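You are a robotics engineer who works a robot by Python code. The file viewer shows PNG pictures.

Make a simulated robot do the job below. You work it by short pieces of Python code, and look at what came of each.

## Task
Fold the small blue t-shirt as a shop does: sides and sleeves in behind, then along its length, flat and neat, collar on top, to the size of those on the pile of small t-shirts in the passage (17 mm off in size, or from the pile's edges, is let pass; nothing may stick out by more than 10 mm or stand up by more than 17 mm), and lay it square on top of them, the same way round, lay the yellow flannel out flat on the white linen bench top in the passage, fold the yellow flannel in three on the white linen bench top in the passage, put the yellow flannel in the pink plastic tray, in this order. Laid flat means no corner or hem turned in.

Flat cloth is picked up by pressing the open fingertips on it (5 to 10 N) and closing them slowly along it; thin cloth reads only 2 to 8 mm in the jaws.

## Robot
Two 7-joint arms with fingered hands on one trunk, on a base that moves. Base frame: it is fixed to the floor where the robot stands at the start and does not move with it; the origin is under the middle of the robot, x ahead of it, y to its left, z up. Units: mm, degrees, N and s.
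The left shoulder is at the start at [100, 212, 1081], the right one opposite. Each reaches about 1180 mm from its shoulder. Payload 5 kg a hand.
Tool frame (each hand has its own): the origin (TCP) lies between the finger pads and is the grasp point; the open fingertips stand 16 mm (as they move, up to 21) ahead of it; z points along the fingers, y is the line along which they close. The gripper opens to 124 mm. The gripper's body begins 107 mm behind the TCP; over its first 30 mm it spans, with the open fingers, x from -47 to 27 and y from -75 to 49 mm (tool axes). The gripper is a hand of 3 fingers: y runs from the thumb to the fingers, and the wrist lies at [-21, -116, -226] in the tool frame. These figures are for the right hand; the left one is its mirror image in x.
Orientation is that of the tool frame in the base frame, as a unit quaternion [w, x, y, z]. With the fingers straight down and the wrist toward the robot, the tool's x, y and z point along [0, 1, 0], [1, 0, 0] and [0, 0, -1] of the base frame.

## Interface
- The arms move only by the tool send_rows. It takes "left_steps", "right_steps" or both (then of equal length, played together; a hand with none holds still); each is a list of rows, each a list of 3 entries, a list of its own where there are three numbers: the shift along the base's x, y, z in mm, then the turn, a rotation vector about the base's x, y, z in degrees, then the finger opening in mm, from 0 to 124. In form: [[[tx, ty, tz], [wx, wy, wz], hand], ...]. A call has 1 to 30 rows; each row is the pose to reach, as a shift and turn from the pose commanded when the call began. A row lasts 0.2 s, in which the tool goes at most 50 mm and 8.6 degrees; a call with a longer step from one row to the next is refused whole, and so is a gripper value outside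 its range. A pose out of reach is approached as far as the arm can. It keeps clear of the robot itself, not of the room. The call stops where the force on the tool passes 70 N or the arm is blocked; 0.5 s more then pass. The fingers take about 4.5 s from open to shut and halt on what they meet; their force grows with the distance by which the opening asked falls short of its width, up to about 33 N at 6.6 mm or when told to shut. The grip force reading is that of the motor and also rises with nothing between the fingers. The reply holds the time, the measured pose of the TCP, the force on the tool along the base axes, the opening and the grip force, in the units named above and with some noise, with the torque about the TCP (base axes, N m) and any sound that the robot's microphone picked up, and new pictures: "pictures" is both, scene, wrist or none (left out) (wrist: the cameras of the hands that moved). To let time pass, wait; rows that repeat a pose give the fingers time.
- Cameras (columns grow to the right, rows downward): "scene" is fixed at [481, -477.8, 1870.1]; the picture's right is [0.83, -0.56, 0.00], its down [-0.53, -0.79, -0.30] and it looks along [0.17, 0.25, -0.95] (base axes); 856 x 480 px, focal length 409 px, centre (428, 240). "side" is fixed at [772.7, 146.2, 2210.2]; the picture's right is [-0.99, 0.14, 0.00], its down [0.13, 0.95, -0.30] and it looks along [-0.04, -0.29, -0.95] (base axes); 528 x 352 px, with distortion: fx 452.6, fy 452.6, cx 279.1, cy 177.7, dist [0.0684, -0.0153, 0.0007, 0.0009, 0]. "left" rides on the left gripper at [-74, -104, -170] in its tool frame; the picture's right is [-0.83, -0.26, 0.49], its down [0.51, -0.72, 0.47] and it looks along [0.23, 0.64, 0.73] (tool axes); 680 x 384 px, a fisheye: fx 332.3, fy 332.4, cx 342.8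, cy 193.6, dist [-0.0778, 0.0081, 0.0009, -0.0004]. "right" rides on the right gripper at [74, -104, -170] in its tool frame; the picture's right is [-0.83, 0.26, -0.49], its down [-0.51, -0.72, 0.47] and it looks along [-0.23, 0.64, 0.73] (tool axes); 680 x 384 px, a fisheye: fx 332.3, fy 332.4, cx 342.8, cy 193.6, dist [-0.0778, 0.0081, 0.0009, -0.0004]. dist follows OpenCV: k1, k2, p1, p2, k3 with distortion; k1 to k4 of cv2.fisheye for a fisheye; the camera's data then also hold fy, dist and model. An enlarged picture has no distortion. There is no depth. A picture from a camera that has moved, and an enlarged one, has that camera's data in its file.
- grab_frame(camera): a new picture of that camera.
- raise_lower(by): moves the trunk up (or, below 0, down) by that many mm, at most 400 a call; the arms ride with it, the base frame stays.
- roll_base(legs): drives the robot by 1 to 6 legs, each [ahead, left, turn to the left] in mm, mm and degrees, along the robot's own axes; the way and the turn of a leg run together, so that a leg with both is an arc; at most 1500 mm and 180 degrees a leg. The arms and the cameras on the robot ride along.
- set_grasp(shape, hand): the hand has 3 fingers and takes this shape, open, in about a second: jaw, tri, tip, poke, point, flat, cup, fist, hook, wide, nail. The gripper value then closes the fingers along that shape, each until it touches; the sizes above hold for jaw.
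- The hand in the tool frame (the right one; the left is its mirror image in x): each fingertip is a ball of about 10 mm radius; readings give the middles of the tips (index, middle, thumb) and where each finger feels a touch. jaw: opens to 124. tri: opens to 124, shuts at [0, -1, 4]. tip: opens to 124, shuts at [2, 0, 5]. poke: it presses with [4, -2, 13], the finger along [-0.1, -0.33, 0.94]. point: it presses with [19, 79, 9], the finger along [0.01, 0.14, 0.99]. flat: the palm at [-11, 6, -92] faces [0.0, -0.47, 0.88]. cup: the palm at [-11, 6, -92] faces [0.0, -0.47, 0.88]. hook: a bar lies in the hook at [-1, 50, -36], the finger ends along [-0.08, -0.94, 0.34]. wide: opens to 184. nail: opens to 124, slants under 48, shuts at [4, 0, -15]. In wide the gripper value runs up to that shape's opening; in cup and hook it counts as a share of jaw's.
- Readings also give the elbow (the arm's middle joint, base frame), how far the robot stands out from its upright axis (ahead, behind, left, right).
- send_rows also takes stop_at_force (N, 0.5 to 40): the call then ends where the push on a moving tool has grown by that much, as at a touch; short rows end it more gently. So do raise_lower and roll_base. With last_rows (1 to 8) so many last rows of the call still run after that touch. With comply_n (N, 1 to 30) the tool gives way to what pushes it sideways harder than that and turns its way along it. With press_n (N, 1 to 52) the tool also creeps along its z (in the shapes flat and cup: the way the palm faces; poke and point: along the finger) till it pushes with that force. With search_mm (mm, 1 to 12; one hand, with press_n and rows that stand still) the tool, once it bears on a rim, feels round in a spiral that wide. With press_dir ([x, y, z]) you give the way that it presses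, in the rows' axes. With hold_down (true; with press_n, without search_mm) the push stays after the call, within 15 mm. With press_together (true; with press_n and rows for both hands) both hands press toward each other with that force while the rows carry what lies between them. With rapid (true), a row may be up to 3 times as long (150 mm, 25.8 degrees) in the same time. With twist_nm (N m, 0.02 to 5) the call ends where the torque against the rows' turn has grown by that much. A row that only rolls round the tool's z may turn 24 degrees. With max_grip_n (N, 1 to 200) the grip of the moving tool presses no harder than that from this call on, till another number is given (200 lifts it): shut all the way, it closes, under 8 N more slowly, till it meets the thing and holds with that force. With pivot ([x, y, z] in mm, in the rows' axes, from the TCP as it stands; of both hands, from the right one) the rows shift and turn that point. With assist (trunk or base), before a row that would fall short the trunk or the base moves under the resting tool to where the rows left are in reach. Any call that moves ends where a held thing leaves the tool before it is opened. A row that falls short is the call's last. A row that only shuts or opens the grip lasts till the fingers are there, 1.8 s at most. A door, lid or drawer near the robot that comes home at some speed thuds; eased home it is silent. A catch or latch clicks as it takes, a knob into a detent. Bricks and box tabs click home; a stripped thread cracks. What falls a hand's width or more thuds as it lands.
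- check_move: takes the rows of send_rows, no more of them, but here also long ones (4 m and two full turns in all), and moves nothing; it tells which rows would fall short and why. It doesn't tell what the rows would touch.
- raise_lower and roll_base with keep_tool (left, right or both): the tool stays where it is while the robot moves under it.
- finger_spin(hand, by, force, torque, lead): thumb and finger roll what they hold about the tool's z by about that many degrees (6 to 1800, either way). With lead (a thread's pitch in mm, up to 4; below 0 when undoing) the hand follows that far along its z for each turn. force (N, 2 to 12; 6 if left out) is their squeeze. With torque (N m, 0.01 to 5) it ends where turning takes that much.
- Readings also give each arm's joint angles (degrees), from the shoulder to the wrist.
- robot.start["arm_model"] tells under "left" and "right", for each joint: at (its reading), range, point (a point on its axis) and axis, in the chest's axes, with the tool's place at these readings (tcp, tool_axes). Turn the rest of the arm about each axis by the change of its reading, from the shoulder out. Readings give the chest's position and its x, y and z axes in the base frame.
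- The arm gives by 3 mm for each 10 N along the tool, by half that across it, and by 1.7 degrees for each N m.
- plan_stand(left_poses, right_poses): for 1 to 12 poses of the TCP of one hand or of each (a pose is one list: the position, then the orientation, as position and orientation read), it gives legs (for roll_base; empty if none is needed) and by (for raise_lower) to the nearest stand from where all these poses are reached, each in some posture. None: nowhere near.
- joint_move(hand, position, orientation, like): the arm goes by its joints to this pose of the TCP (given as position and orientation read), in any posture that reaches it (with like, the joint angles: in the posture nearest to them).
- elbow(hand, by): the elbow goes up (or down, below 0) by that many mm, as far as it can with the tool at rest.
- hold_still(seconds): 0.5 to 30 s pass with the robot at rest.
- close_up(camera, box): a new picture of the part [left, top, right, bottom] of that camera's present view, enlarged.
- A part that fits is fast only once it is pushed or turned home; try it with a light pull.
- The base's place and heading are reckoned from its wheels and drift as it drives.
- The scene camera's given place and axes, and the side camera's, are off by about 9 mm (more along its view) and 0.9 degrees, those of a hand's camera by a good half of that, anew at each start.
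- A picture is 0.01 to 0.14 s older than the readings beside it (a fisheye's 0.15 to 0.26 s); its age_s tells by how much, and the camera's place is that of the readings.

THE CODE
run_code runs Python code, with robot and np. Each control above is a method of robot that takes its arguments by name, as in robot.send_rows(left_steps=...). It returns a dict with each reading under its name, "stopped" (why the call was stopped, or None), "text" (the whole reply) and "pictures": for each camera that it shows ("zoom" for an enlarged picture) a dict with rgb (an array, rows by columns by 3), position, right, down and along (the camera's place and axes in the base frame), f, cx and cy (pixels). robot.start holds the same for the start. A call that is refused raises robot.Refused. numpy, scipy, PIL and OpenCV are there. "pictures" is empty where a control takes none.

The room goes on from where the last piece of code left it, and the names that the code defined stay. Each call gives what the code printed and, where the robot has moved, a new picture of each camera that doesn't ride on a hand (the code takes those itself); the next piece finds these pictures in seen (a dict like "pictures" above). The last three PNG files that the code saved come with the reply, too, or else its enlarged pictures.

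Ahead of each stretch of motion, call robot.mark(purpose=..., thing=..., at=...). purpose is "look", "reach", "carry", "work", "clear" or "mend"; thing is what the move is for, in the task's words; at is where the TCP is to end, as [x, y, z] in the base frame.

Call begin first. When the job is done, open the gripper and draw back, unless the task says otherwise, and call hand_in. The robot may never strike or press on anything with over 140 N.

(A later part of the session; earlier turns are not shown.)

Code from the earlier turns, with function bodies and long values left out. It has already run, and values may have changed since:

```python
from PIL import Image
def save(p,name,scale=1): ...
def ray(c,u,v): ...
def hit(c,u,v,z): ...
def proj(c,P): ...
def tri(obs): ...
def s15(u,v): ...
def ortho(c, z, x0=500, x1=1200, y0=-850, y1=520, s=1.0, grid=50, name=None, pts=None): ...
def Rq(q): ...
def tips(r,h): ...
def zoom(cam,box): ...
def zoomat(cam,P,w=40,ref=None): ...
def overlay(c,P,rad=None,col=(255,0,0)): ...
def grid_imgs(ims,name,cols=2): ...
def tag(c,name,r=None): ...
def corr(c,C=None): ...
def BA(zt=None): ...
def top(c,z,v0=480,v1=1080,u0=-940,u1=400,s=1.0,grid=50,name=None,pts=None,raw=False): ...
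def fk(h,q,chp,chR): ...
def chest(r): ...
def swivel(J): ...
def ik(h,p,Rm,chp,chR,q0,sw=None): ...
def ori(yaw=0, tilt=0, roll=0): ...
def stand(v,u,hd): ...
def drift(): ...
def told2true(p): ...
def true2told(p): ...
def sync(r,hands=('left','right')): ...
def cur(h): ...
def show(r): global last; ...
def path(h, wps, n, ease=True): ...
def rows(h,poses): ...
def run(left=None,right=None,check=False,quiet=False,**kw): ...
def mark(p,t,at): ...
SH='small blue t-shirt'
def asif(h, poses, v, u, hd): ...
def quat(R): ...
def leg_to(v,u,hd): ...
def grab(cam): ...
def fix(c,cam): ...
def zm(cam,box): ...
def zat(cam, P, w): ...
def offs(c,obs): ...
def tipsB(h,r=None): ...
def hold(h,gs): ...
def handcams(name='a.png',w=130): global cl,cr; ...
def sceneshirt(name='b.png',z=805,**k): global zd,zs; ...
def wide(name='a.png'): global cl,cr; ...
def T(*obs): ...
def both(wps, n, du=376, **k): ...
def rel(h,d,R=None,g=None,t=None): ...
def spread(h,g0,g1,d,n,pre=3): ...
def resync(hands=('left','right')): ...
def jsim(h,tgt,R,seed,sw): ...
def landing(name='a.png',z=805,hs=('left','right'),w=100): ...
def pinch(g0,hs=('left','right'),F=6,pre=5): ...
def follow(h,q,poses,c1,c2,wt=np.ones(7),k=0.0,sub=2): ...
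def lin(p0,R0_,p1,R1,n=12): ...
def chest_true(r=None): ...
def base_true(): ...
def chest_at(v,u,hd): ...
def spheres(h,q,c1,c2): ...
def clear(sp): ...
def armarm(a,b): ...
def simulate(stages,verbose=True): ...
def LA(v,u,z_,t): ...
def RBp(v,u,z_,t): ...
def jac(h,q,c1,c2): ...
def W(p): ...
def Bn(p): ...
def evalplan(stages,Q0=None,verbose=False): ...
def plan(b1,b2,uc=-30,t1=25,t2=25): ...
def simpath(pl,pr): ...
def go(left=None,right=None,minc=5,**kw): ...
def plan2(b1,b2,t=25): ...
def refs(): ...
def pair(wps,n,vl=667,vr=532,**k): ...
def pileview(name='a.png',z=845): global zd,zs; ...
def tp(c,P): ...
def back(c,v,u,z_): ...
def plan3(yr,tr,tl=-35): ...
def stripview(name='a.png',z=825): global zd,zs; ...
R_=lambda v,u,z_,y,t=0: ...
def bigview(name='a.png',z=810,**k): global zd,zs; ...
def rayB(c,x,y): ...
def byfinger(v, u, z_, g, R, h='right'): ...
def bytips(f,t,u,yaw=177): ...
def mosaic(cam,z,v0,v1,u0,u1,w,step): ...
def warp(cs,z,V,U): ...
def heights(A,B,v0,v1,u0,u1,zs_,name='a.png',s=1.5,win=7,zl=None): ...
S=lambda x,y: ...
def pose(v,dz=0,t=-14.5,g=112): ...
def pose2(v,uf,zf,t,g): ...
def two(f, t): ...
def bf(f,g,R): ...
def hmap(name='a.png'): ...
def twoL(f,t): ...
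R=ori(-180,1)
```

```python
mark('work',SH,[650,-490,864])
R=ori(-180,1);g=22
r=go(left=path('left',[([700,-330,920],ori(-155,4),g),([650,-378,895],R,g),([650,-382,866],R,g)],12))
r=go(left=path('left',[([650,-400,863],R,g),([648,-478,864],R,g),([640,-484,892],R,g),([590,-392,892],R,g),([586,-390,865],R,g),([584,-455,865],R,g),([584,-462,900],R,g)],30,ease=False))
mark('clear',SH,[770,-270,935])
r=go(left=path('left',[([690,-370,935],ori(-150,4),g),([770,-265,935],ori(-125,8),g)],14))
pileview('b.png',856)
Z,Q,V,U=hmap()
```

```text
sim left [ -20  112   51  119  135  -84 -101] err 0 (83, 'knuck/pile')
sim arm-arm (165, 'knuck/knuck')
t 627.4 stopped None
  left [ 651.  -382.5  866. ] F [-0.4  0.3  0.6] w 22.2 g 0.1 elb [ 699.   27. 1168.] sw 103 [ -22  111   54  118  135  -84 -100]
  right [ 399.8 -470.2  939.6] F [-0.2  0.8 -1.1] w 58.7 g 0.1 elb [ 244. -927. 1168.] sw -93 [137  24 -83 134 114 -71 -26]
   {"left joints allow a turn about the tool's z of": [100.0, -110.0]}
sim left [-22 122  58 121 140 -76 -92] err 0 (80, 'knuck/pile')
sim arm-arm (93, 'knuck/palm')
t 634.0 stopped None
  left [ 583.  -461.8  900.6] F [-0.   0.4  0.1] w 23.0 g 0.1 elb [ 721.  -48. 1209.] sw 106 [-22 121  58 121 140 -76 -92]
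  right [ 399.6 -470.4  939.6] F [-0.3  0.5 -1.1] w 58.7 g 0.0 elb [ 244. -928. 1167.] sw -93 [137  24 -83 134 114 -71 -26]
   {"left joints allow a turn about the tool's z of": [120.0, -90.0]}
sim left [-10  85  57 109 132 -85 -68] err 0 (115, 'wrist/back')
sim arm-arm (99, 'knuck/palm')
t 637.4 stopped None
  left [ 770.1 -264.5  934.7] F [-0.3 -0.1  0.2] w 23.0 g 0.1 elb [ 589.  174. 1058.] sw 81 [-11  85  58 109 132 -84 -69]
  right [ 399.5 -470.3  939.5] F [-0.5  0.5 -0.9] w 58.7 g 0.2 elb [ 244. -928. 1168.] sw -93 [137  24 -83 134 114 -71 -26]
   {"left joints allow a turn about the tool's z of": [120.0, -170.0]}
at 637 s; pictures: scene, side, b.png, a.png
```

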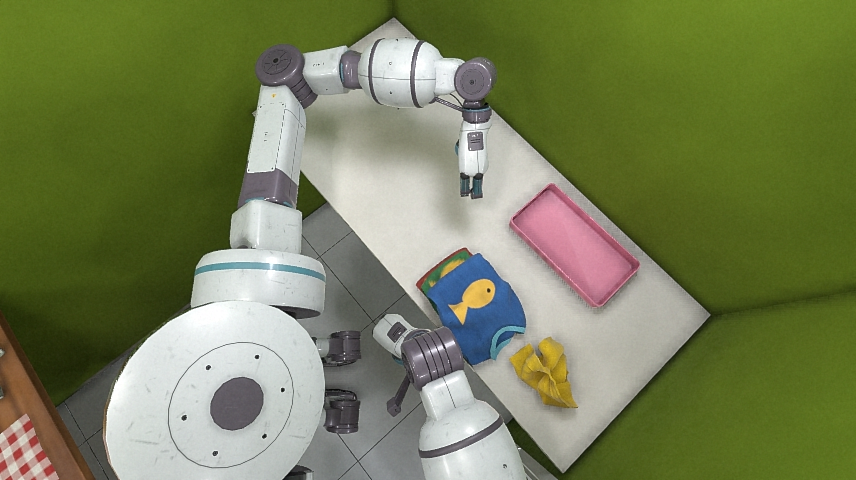

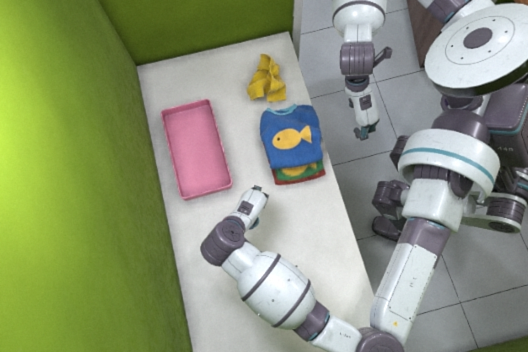

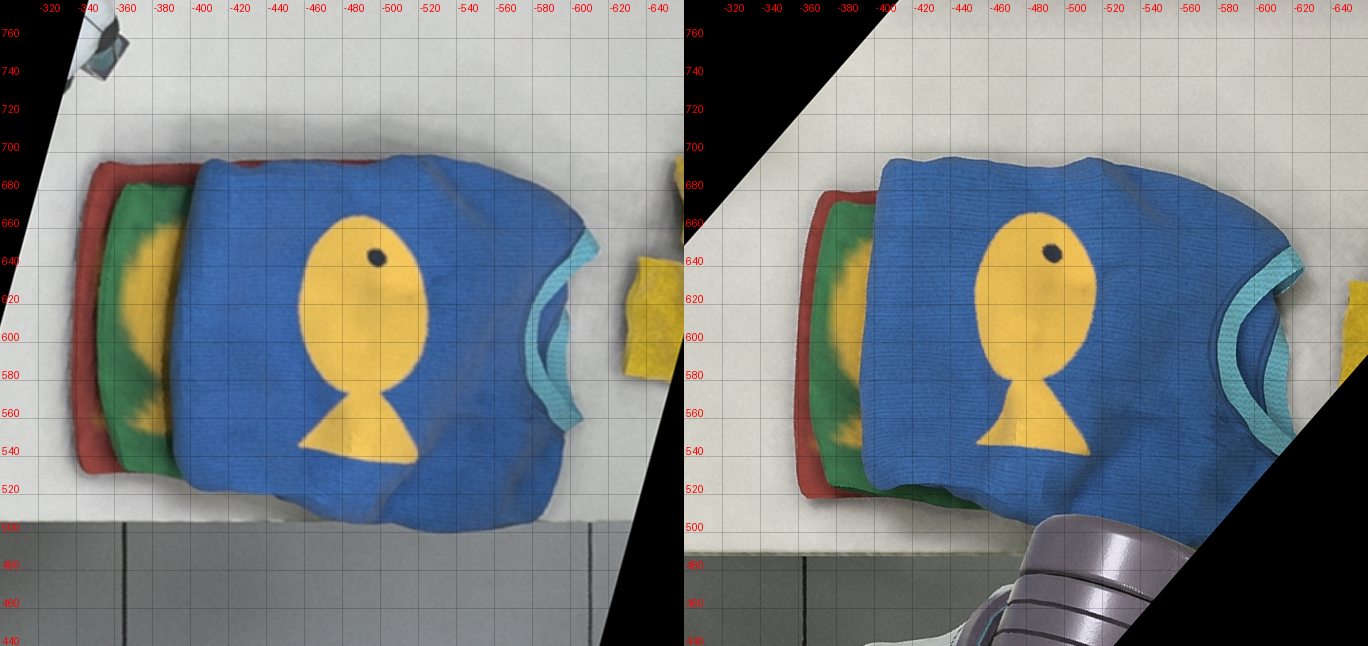

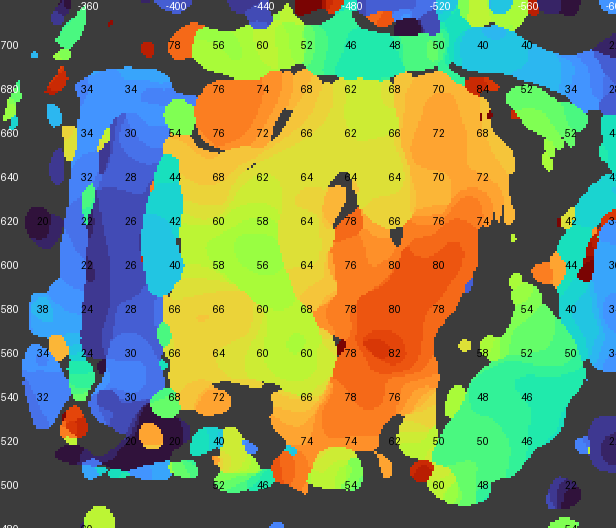

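```python
mark('mend',SH,[606,-375,860])
g=90
R=ori(-180,1)
r=go(left=path('left',[([690,-370,935],ori(-150,4),g),([606,-455,900],ori(-183,1),g),([606,-456,859],ori(-183,1),g)],18))
print(tipsB('left'))
r=go(left=path('left',[([606,-406,858],ori(-179,1),g)],12,ease=False))
pileview('a.png',856)
Image.fromarray(zm('right',[260,200,560,384])['rgb']).save('b.png')
```

```text
sim left [-26 122  56 119 137 -77 -98] err 0 (76, 'knuck/pile')
sim arm-arm (113, 'knuck/palm')
t 641.3 stopped None
  left [ 605.8 -456.8  859.3] F [-0.   0.7  1. ] w 87.2 g 0.1 elb [ 726.  -56. 1197.] sw 108 [-25 122  55 119 138 -76 -98]
  right [ 399.8 -470.3  939.6] F [-0.4  0.5 -1.3] w 58.7 g 0.1 elb [ 244. -928. 1168.] sw -93 [137  24 -83 134 114 -71 -26]
   {"left joints allow a turn about the tool's z of": [110.0, -100.0]}
[[ 552.27558531 -445.36738506  855.37062302]
 [ 552.27786733 -470.19720502  857.0349654 ]
 [ 660.38238414 -459.66644109  855.28669266]]
sim left [-22 114  53 123 135 -78 -96] err 0 (75, 'knuck/pile')
sim arm-arm (127, 'knuck/knuck')
t 644.2 stopped None
  left [ 606.5 -406.6  857.9] F [-0.7 -0.4  1. ] w 45.0 g 1.1 elb [ 707.    8. 1174.] sw 104 [-24 114  55 123 134 -78 -96]
  right [ 399.7 -470.4  939.5] F [-0.6  0.5 -1.4] w 58.7 g 0.0 elb [ 244. -928. 1168.] sw -93 [137  24 -83 134 114 -71 -26]
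   {"left joints allow a turn about the tool's z of": [110.0, -90.0]}
at 645 s; pictures: scene, side, a.png, b.png
```

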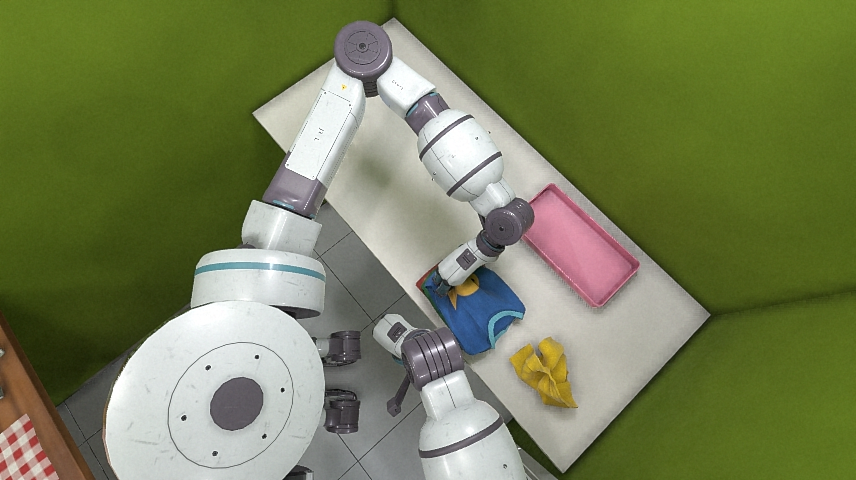

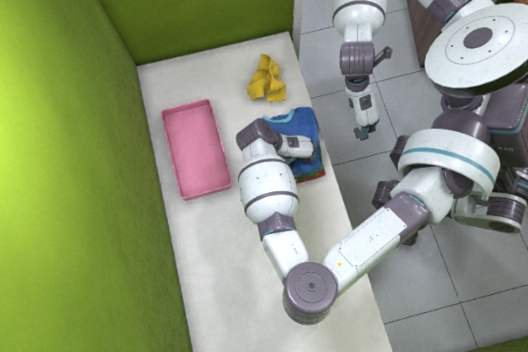

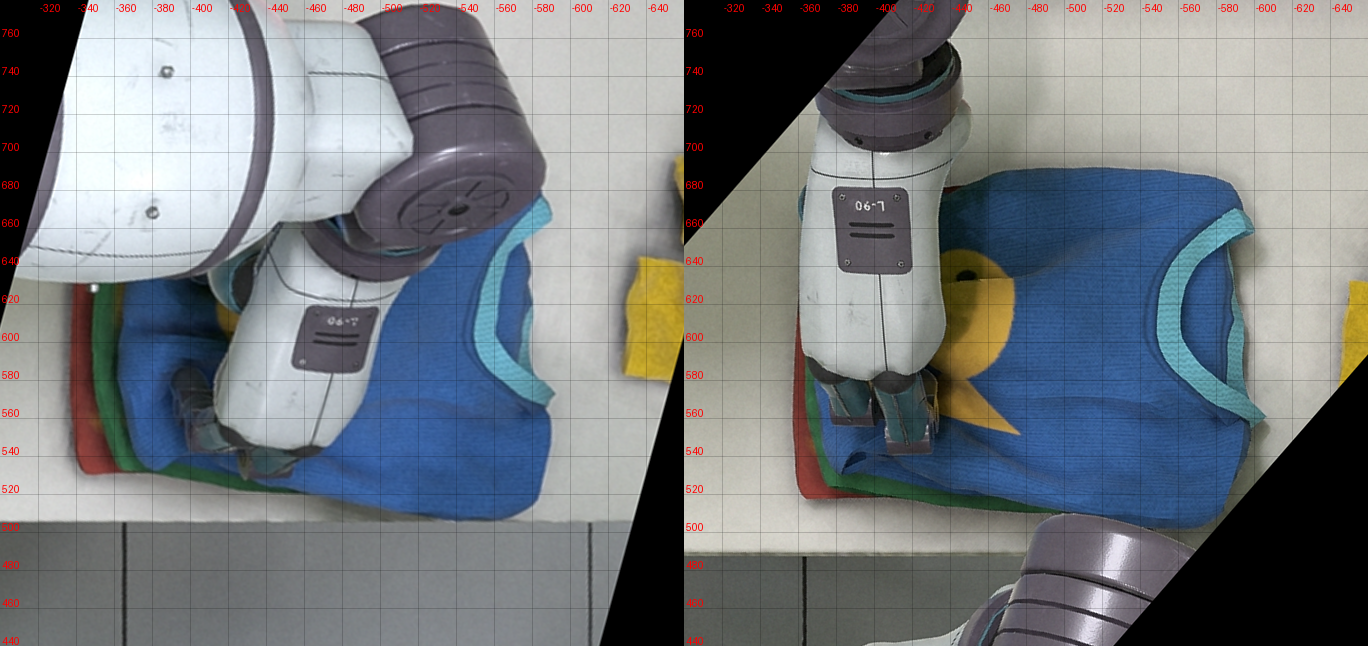

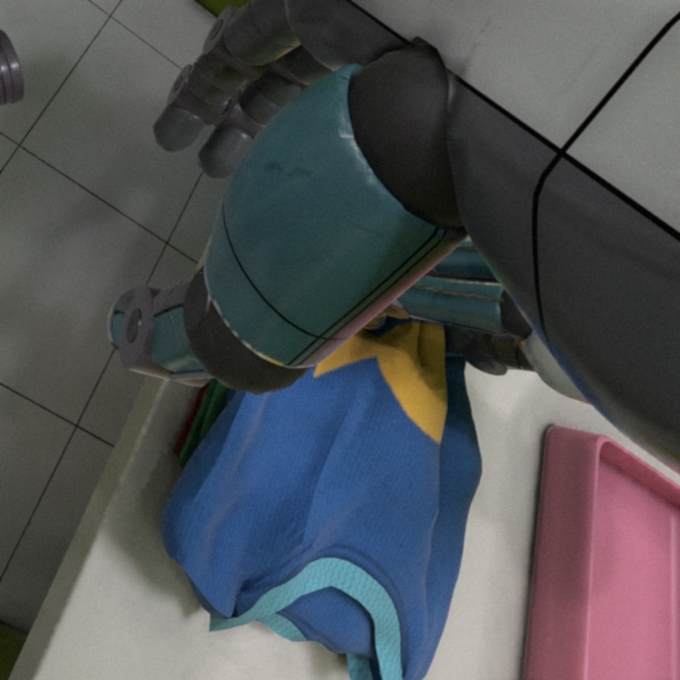

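```python
p,R,_=cur('left')
r=go(left=[(p,R,x) for x in (52,60,68,76,84,92,92)])
print(tipsB('left'))
pileview('a.png',856)
Image.fromarray(zm('right',[260,200,560,384])['rgb']).save('b.png')
```

```text
sim left [-24 114  55 123 135 -78 -95] err 0 (75, 'knuck/pile')
sim arm-arm (129, 'knuck/knuck')
t 650.6 stopped None
  left [ 606.5 -406.2  858.1] F [-0.4  0.1  0.7] w 91.8 g 0.1 elb [ 707.    8. 1174.] sw 104 [-24 114  55 123 134 -78 -96]
  right [ 399.6 -470.3  939.6] F [-0.5  0.6 -1.5] w 58.7 g 0.0 elb [ 244. -928. 1168.] sw -93 [137  24 -83 134 114 -71 -26]
   {'left_mean force': [-0.31, 0.03, 0.87], 'right_mean force': [-0.55, 0.35, -1.55], "left joints allow a turn about the tool's z of": [110.0, -90.0]}
[[ 552.08110775 -398.33348562  853.73229505]
 [ 550.34082237 -423.16037968  853.9484855 ]
 [ 663.6039691  -405.92389021  853.06359922]]
at 651 s; pictures: scene, side, a.png, b.png
```

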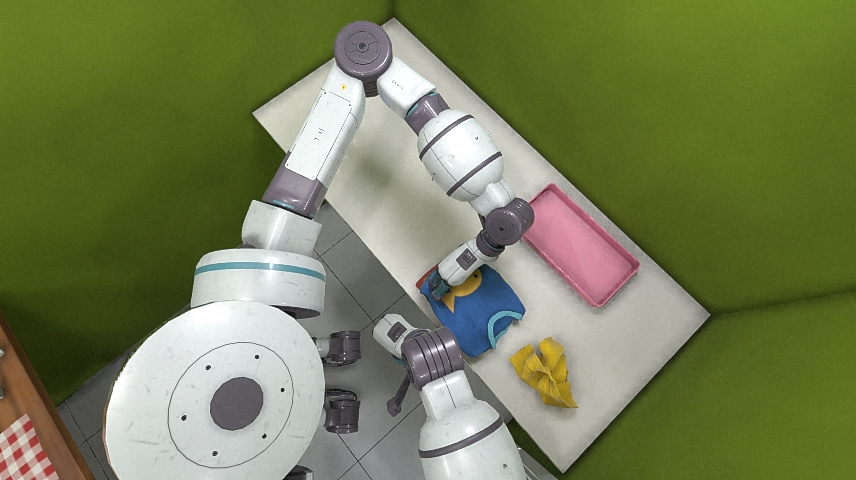

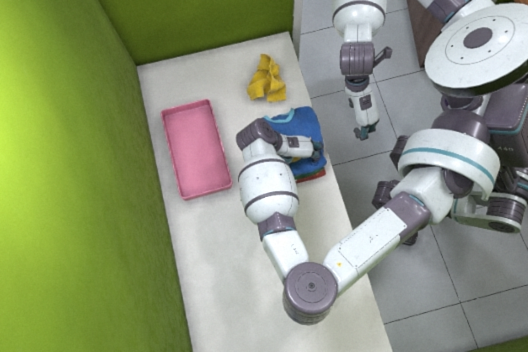

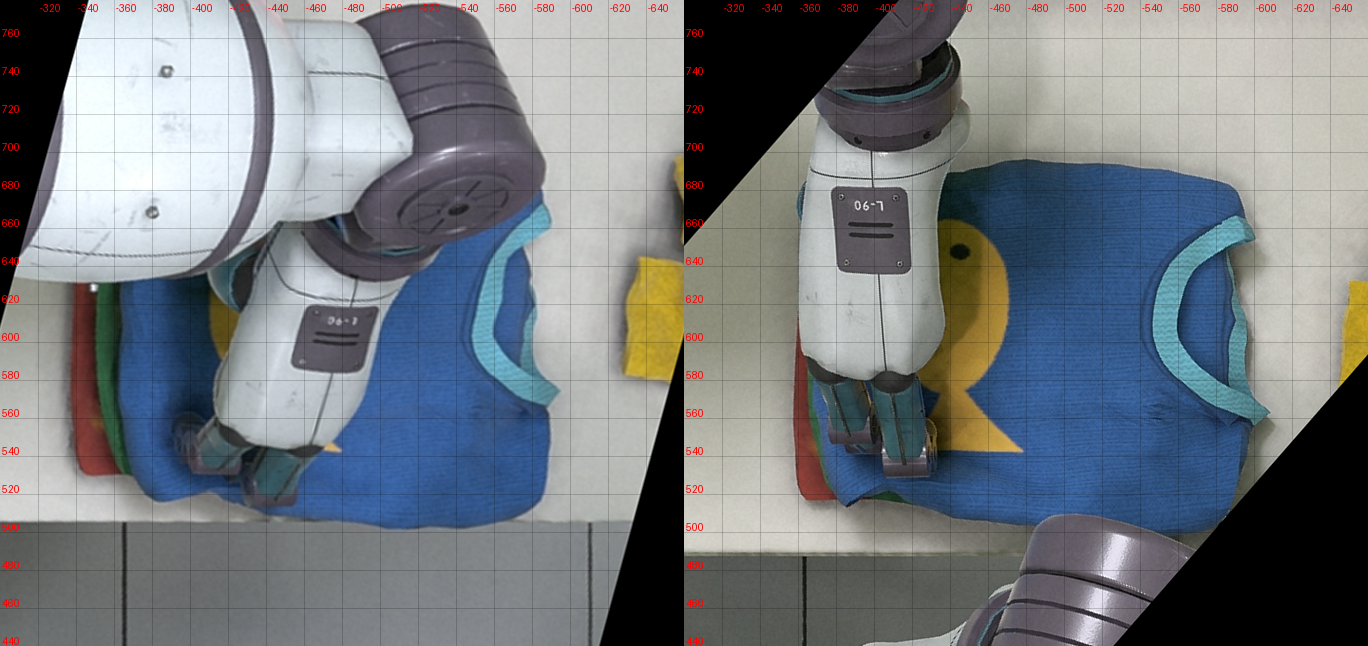

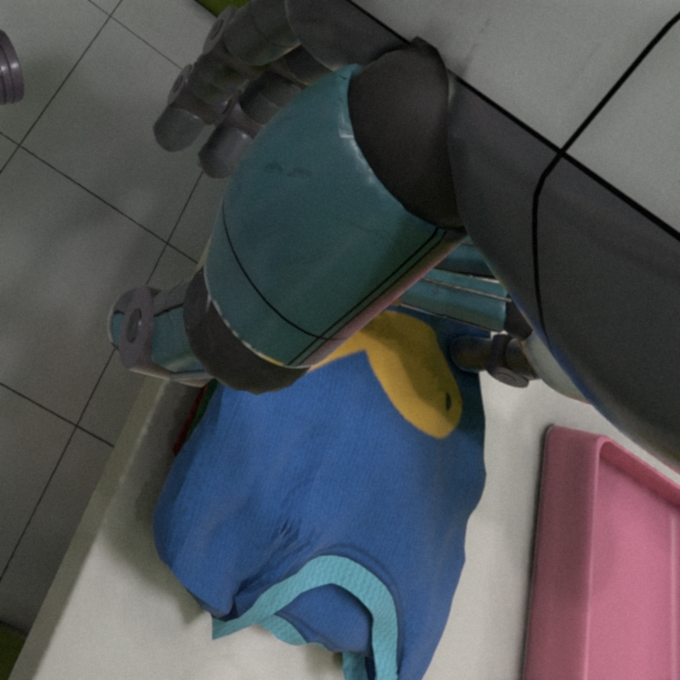

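```python
R=ori(-180,1)
for uu in (-392,-378):
    r=go(left=path('left',[([606,uu,858],R,92)],3,ease=False))
    if abs(r['left_grip_width']-92)>6: break
print(tipsB('left'))
pileview('a.png',856)
Image.fromarray(zm('right',[260,200,560,384])['rgb']).save('b.png')
```

```text
sim left [-23 112  54 124 134 -80 -96] err 0 (75, 'knuck/pile')
sim arm-arm (129, 'knuck/knuck')
t 651.7 stopped None
  left [ 606.  -392.   857.7] F [-0.  -0.2  0.6] w 92.5 g 0.1 elb [ 701.   23. 1169.] sw 103 [-23 112  54 124 134 -79 -96]
  right [ 399.6 -470.3  939.6] F [-0.5  0.5 -1.4] w 58.7 g 0.0 elb [ 244. -928. 1168.] sw -93 [137  24 -83 134 114 -71 -26]
   {"left joints allow a turn about the tool's z of": [110.0, -90.0]}
sim left [-22 110  54 125 133 -81 -96] err 0 (75, 'knuck/pile')
sim arm-arm (131, 'knuck/knuck')
t 652.8 stopped None
  left [ 605.8 -377.9  858.6] F [ 0.1 -0.1  0.7] w 68.0 g 2.6 elb [ 694.   38. 1163.] sw 102 [-22 110  54 125 133 -80 -96]
  right [ 399.6 -470.2  939.6] F [-0.5  0.5 -1.5] w 58.7 g 0.1 elb [ 244. -928. 1168.] sw -93 [137  24 -83 134 114 -71 -26]
   {"left joints allow a turn about the tool's z of": [110.0, -90.0]}
[[ 560.81576777 -371.51591217  854.53952593]
 [ 561.15462502 -394.11157243  854.94116417]
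 [ 647.66165149 -377.49190996  854.63918488]]
at 654 s; pictures: scene, side, a.png, b.png
```

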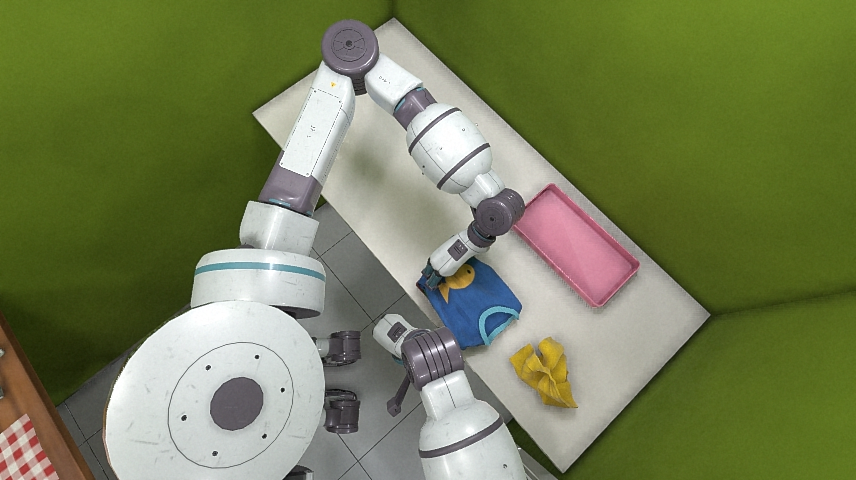

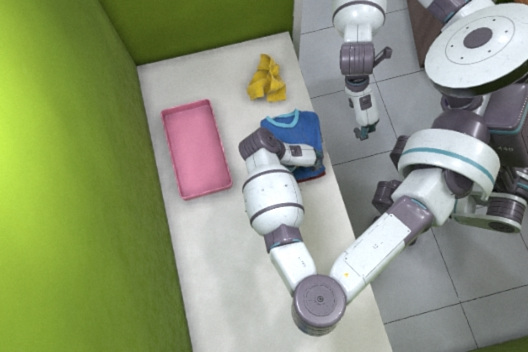

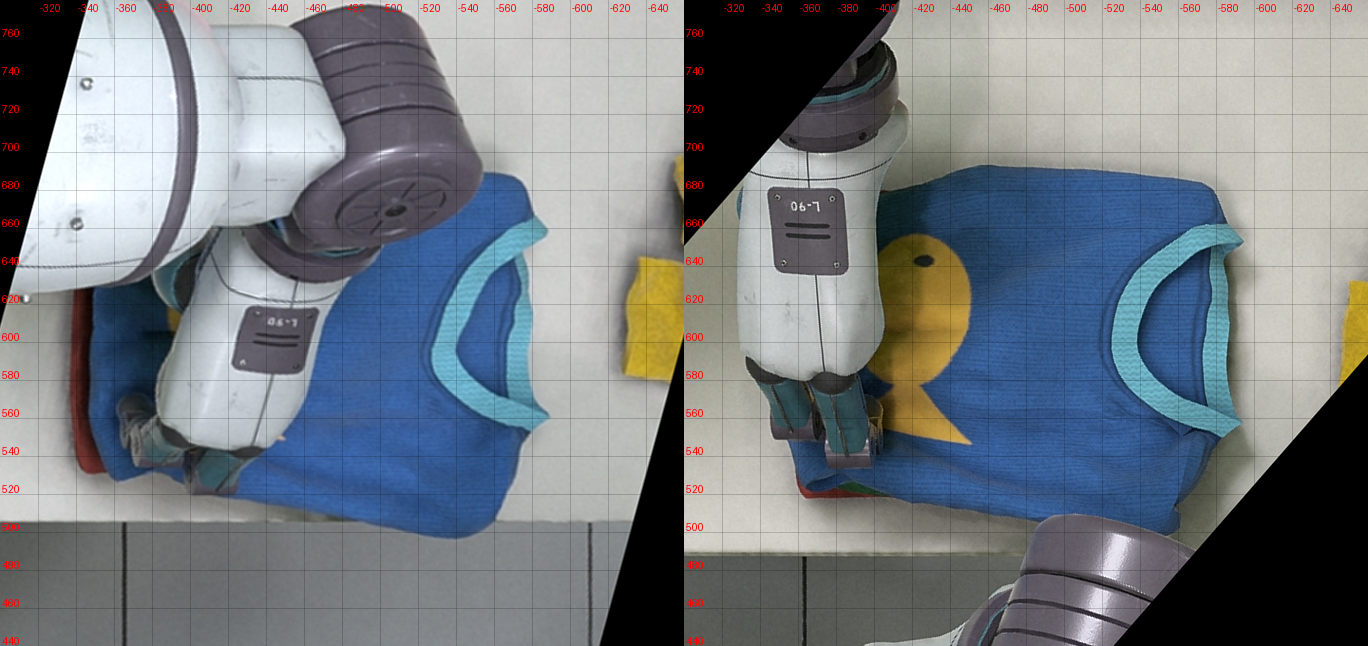

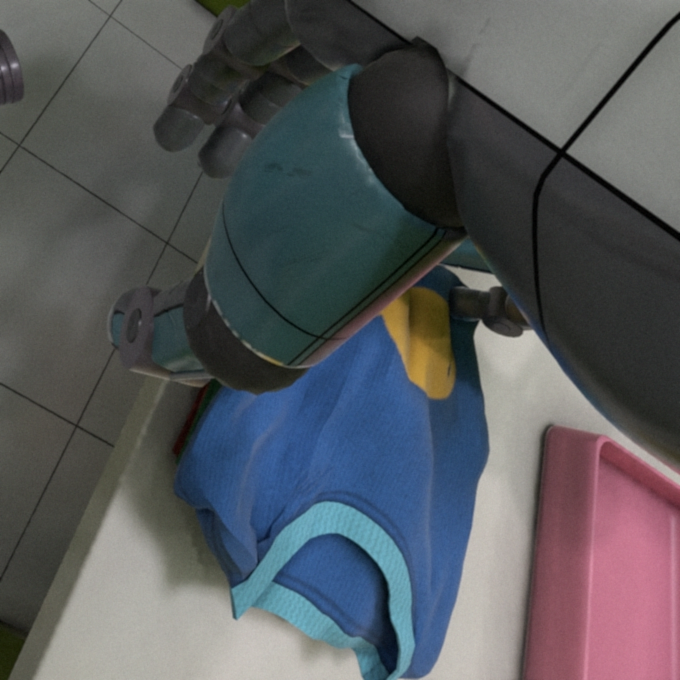

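```python
print(cur('left')[0], cur('left')[2], cur('right')[0])
pileview('b.png',856)
```

```text
[ 605.8125355  -377.90836434  858.6       ] 92.0 [ 399.03754103 -470.01890478  939.5       ]
at 654 s; pictures: b.png
```

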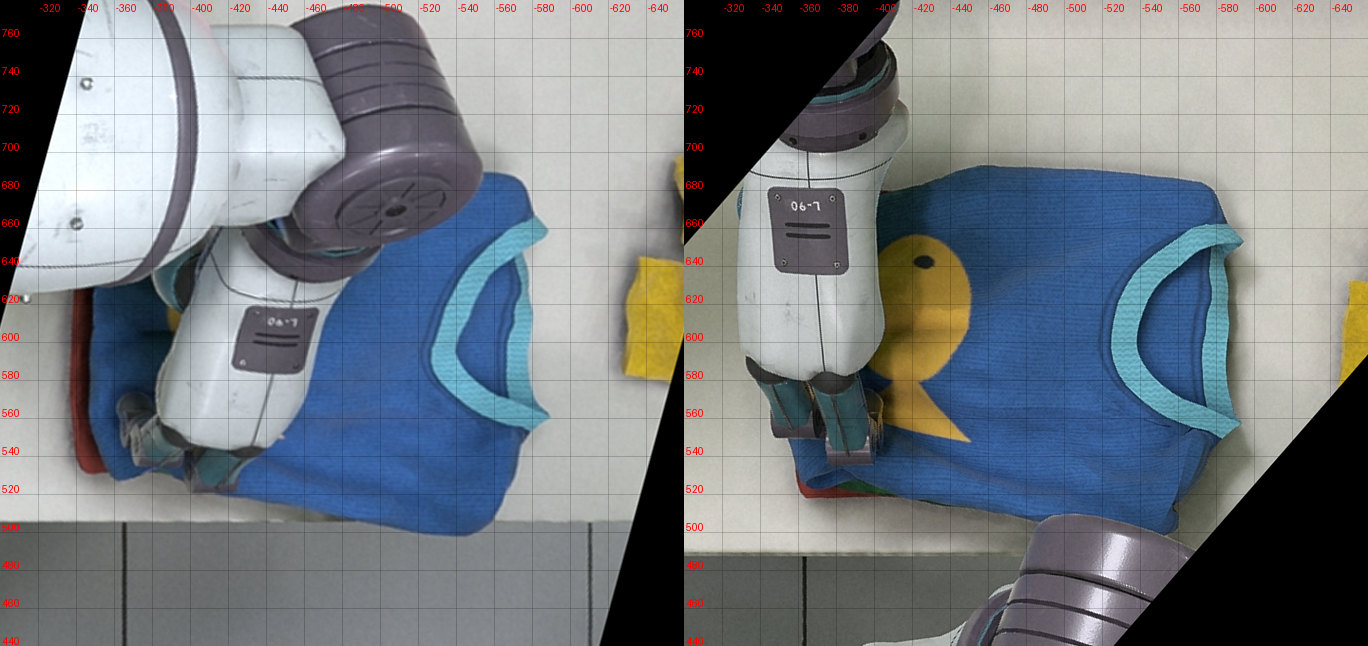

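```python
mark('mend',SH,[606,-362,858])
p,R,g=cur('left')
ps=[(p,R,x) for x in (76,84,92,92)]+[(p+np.array([0,d,0]),R,92.) for d in (4,8,12,16,16)]
r=run(left=ps)
pileview('b.png',856)
```

```text
t 657.2 stopped None
  left [ 605.9 -362.1  858.2] F [-0.1  0.2  0.5] w 90.8 g 0.2 elb [ 686.   54. 1155.] sw 101 [-21 107  53 126 132 -82 -96]
  right [ 399.6 -470.1  939.7] F [-0.8  0.3 -1.6] w 58.7 g 0.0 elb [ 244. -928. 1168.] sw -93 [137  24 -83 134 114 -71 -26]
   {"left joints allow a turn about the tool's z of": [110.0, -90.0]}
at 658 s; pictures: scene, side, b.png
```

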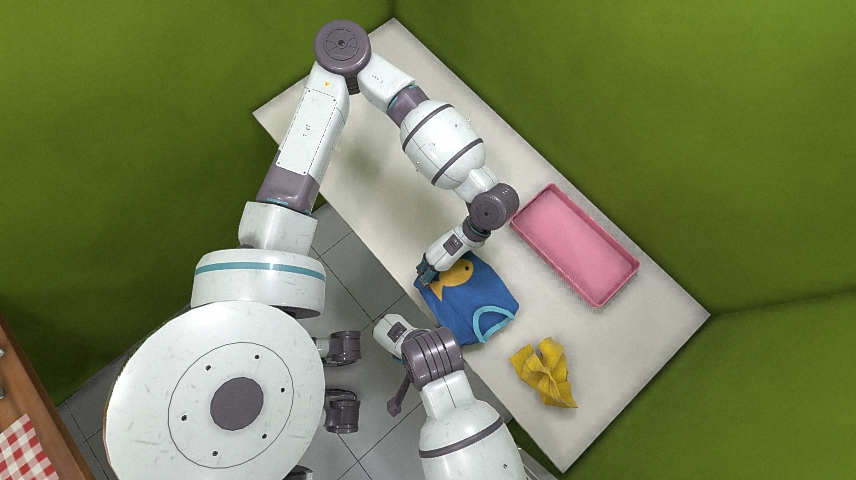

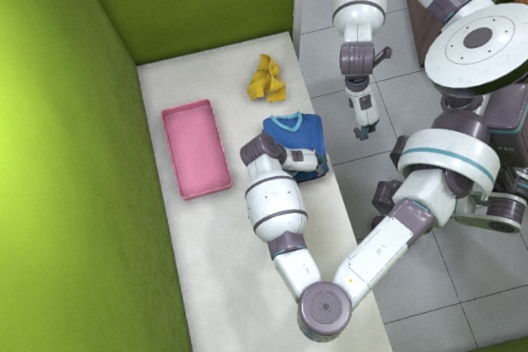

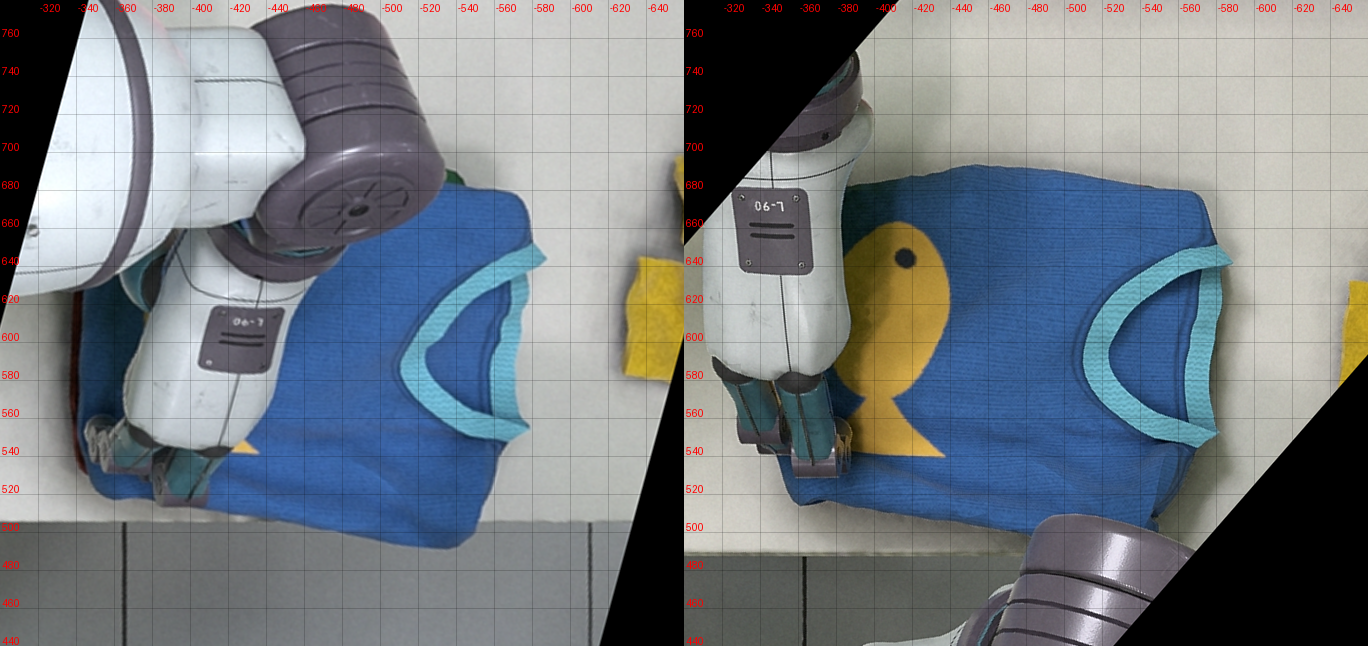

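```python
mark('mend',SH,[608,-356,858])
p,R,g=cur('left')
ps=[(p+np.array([2*k,6*k,-1.5*min(1,2*k)]),ori(-180+7*k,1),92.) for k in (0.25,0.5,0.75,1,1)]
r=run(left=ps)
pileview('b.png',856)
```

```text
t 658.9 stopped None
  left [ 608.1 -355.9  856.7] F [-0.1 -0.2  0.5] w 90.6 g 0.0 elb [ 675.   74. 1145.] sw 99 [-20 104  52 126 132 -80 -92]
  right [ 399.6 -470.4  939.6] F [-0.6  0.5 -1.6] w 58.7 g 0.1 elb [ 244. -928. 1168.] sw -93 [137  24 -83 134 114 -71 -26]
   {"left joints allow a turn about the tool's z of": [120.0, -80.0]}
at 659 s; pictures: scene, side, b.png
```

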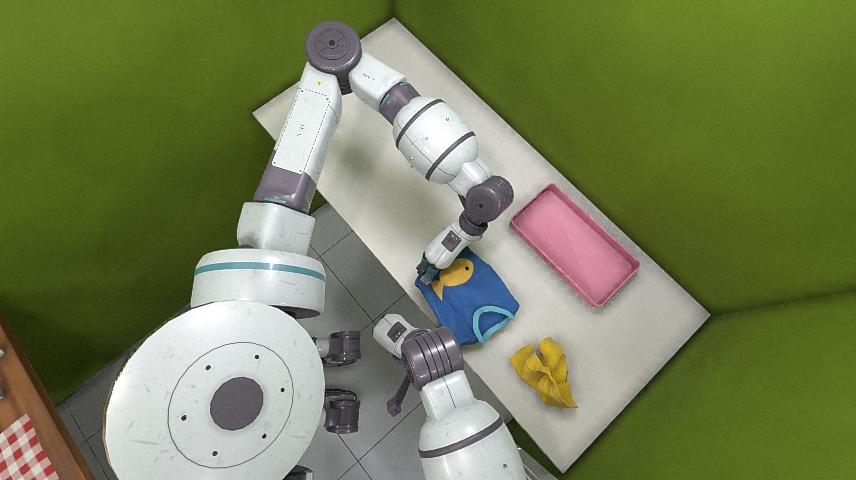

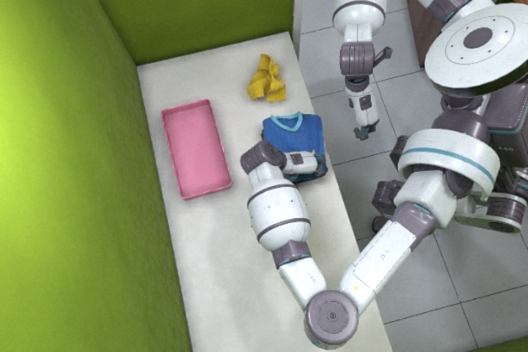

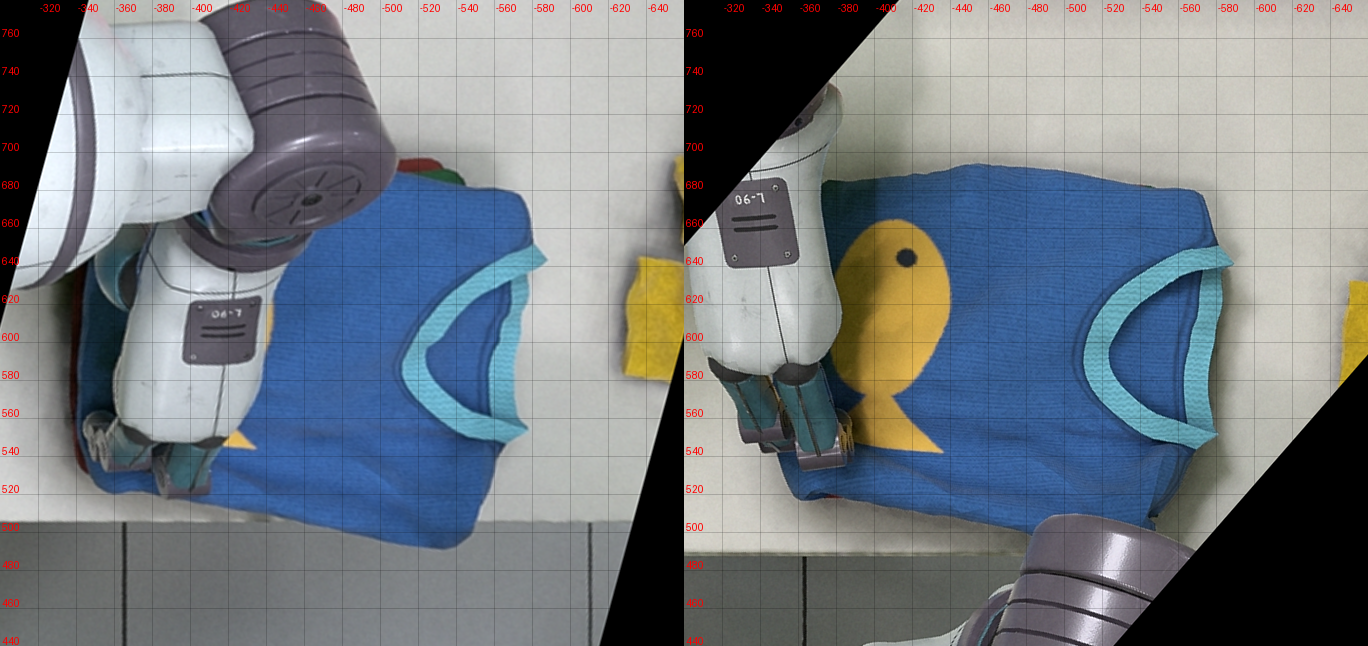

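```python
mark('mend',SH,[652,-468,895])
p,R,g=cur('left')
ps=path('left',[(p+np.array([0,0,40]),R,92,1.0),([635,-420,912],ori(-130,1),96,2.6),([652,-468,898],ori(-92,1),100,4.2)],18)
r=go(left=ps)
pileview('b.png',856)
```

```text
sim left [-10 102  49 134  97 -47   1] err 0 (81, 'knuck/pile')
sim arm-arm (130, 'knuck/knuck')
t 663.4 stopped None
  left [ 652.3 -467.8  898.1] F [-0.1  0.5  0. ] w 97.7 g 0.1 elb [ 661.   92. 1157.] sw 97 [ -9 103  48 134  97 -47   1]
  right [ 399.6 -470.2  939.7] F [-0.9  0.6 -1.5] w 58.7 g 0.0 elb [ 244. -928. 1168.] sw -93 [137  24 -83 134 114 -71 -26]
   {"left joints allow a turn about the tool's z of": [190.0, -40.0]}
at 663 s; pictures: scene, side, b.png
```

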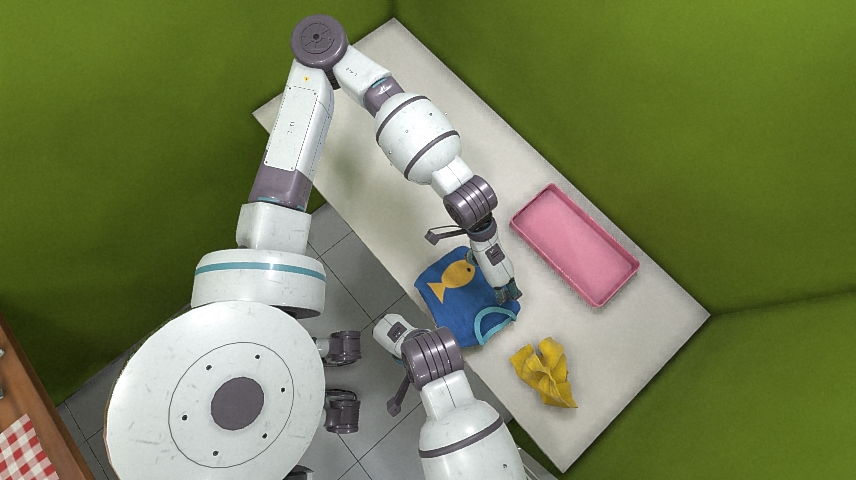

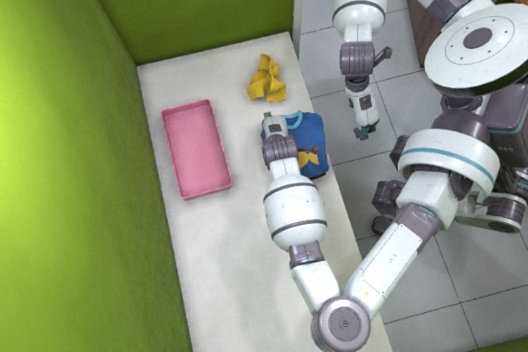

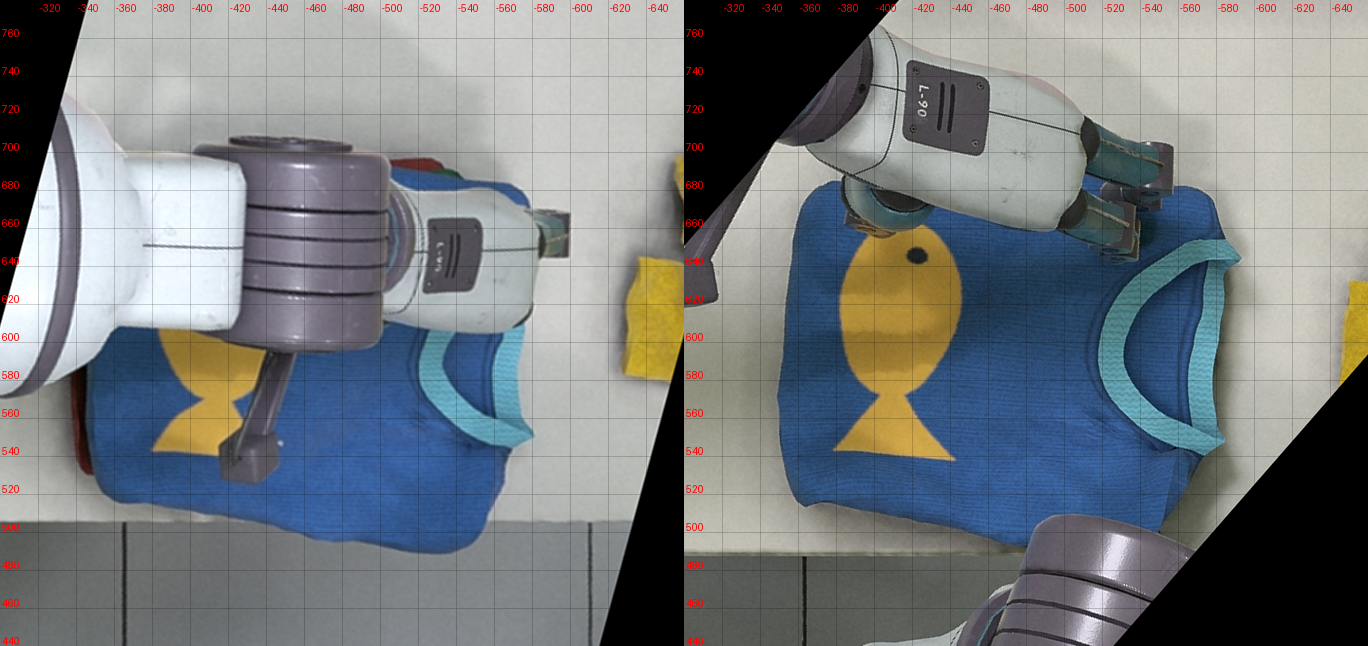

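```python
mark('mend',SH,[661,-452,856])
p,R,g=cur('left')
ps=[(np.array([652,-468,z]),R,100.) for z in (886,874,864,857,855)]
ps+=[(np.array([652+8*k,-468+15*k,855]),ori(-92+3.5*k,1),100.) for k in (0.2,0.45,0.7,0.9,1,1)]
r=run(left=ps)
pileview('b.png',856)
```

```text
t 666.1 stopped None
  left [ 659.8 -453.   854.5] F [-0.1 -0.4  1.4] w 101.5 g 0.2 elb [ 654.  106. 1131.] sw 97 [-13 100  46 135  90 -45   4]
  right [ 399.6 -470.3  939.7] F [-0.8  0.5 -1.4] w 58.7 g 0.1 elb [ 244. -928. 1167.] sw -93 [137  24 -83 134 114 -71 -26]
   {"left joints allow a turn about the tool's z of": [190.0, -40.0]}
at 666 s; pictures: scene, side, b.png
```

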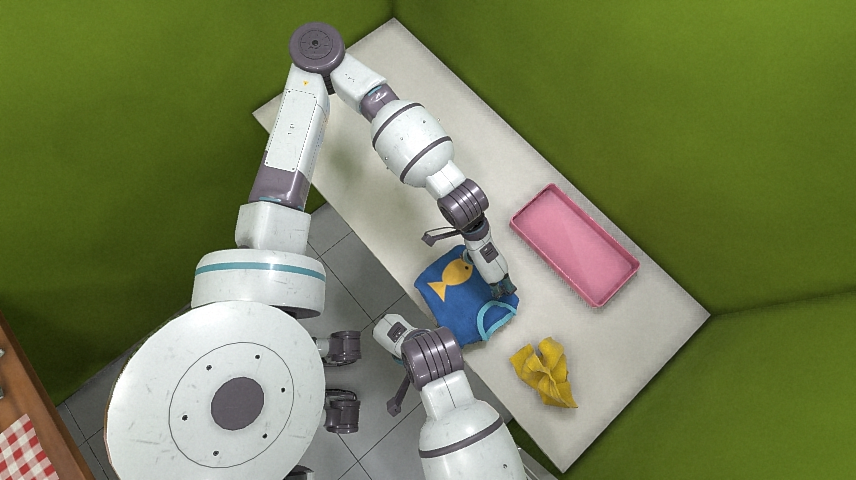

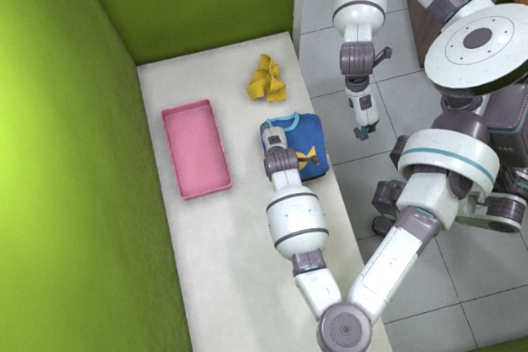

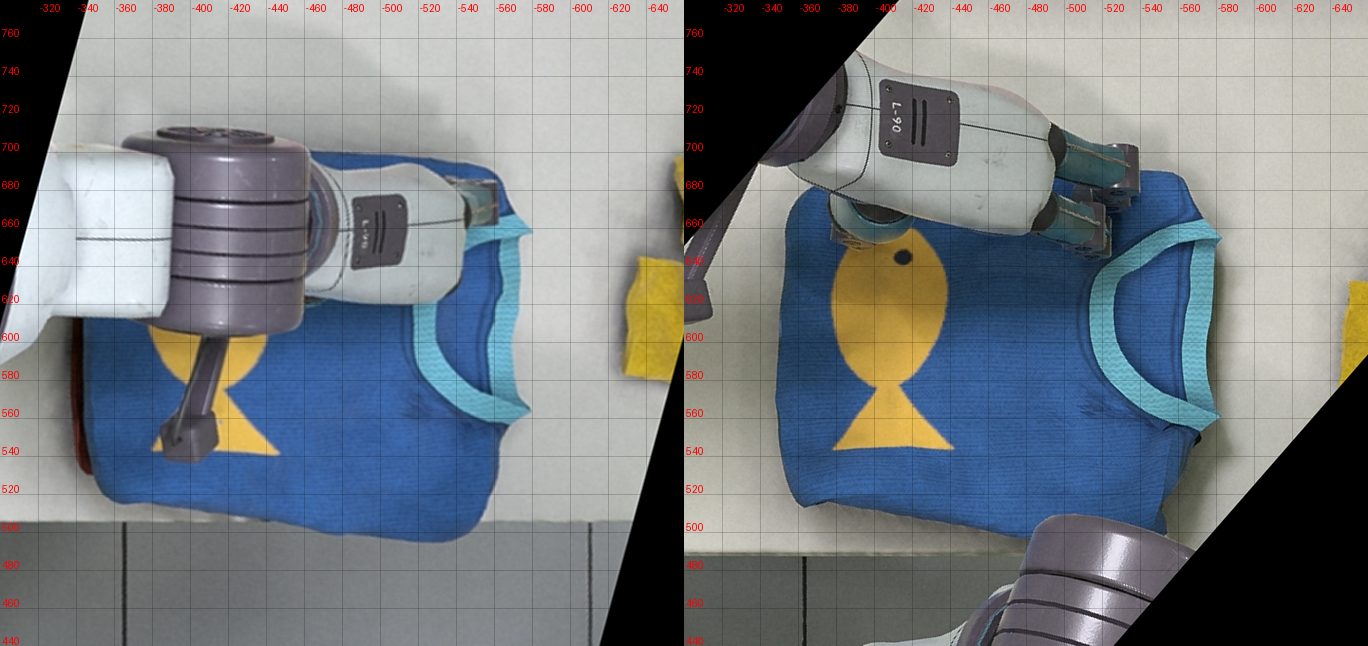

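```python
mark('mend',SH,[664,-444,855])
ps=[(np.array([660+4*k,-453+9*k,855]),ori(-88.5+1*k,1),100.) for k in (0.3,0.65,1,1)]
p=ps[-1][0];R=ps[-1][1]
ps+=[(p+np.array([0,0,d]),R,100.) for d in (8,20,36)]
r=run(left=ps,quiet=True)
mark('clear',SH,[770,-265,935])
r=go(left=path('left',[([700,-390,925],ori(-100,4),80),([770,-265,935],ori(-125,8),60)],12))
pileview('b.png',856)
Z,Q,V,U=hmap()
```

```text
sim left [ -4  84  51 109 131 -85 -68] err 0 (115, 'knuck/pile')
sim arm-arm (158, 'cam/knuck')
t 671.1 stopped None
  left [ 769.5 -264.9  934.5] F [-0.6  0.3  0.3] w 59.1 g 0.1 elb [ 590.  173. 1052.] sw 80 [ -4  84  51 109 131 -85 -68]
  right [ 399.6 -470.3  939.6] F [-0.8  0.5 -1.3] w 58.7 g 0.1 elb [ 244. -928. 1168.] sw -93 [137  24 -83 134 114 -71 -26]
   {"left joints allow a turn about the tool's z of": [120.0, -170.0]}
at 671 s; pictures: scene, side, b.png, a.png
```

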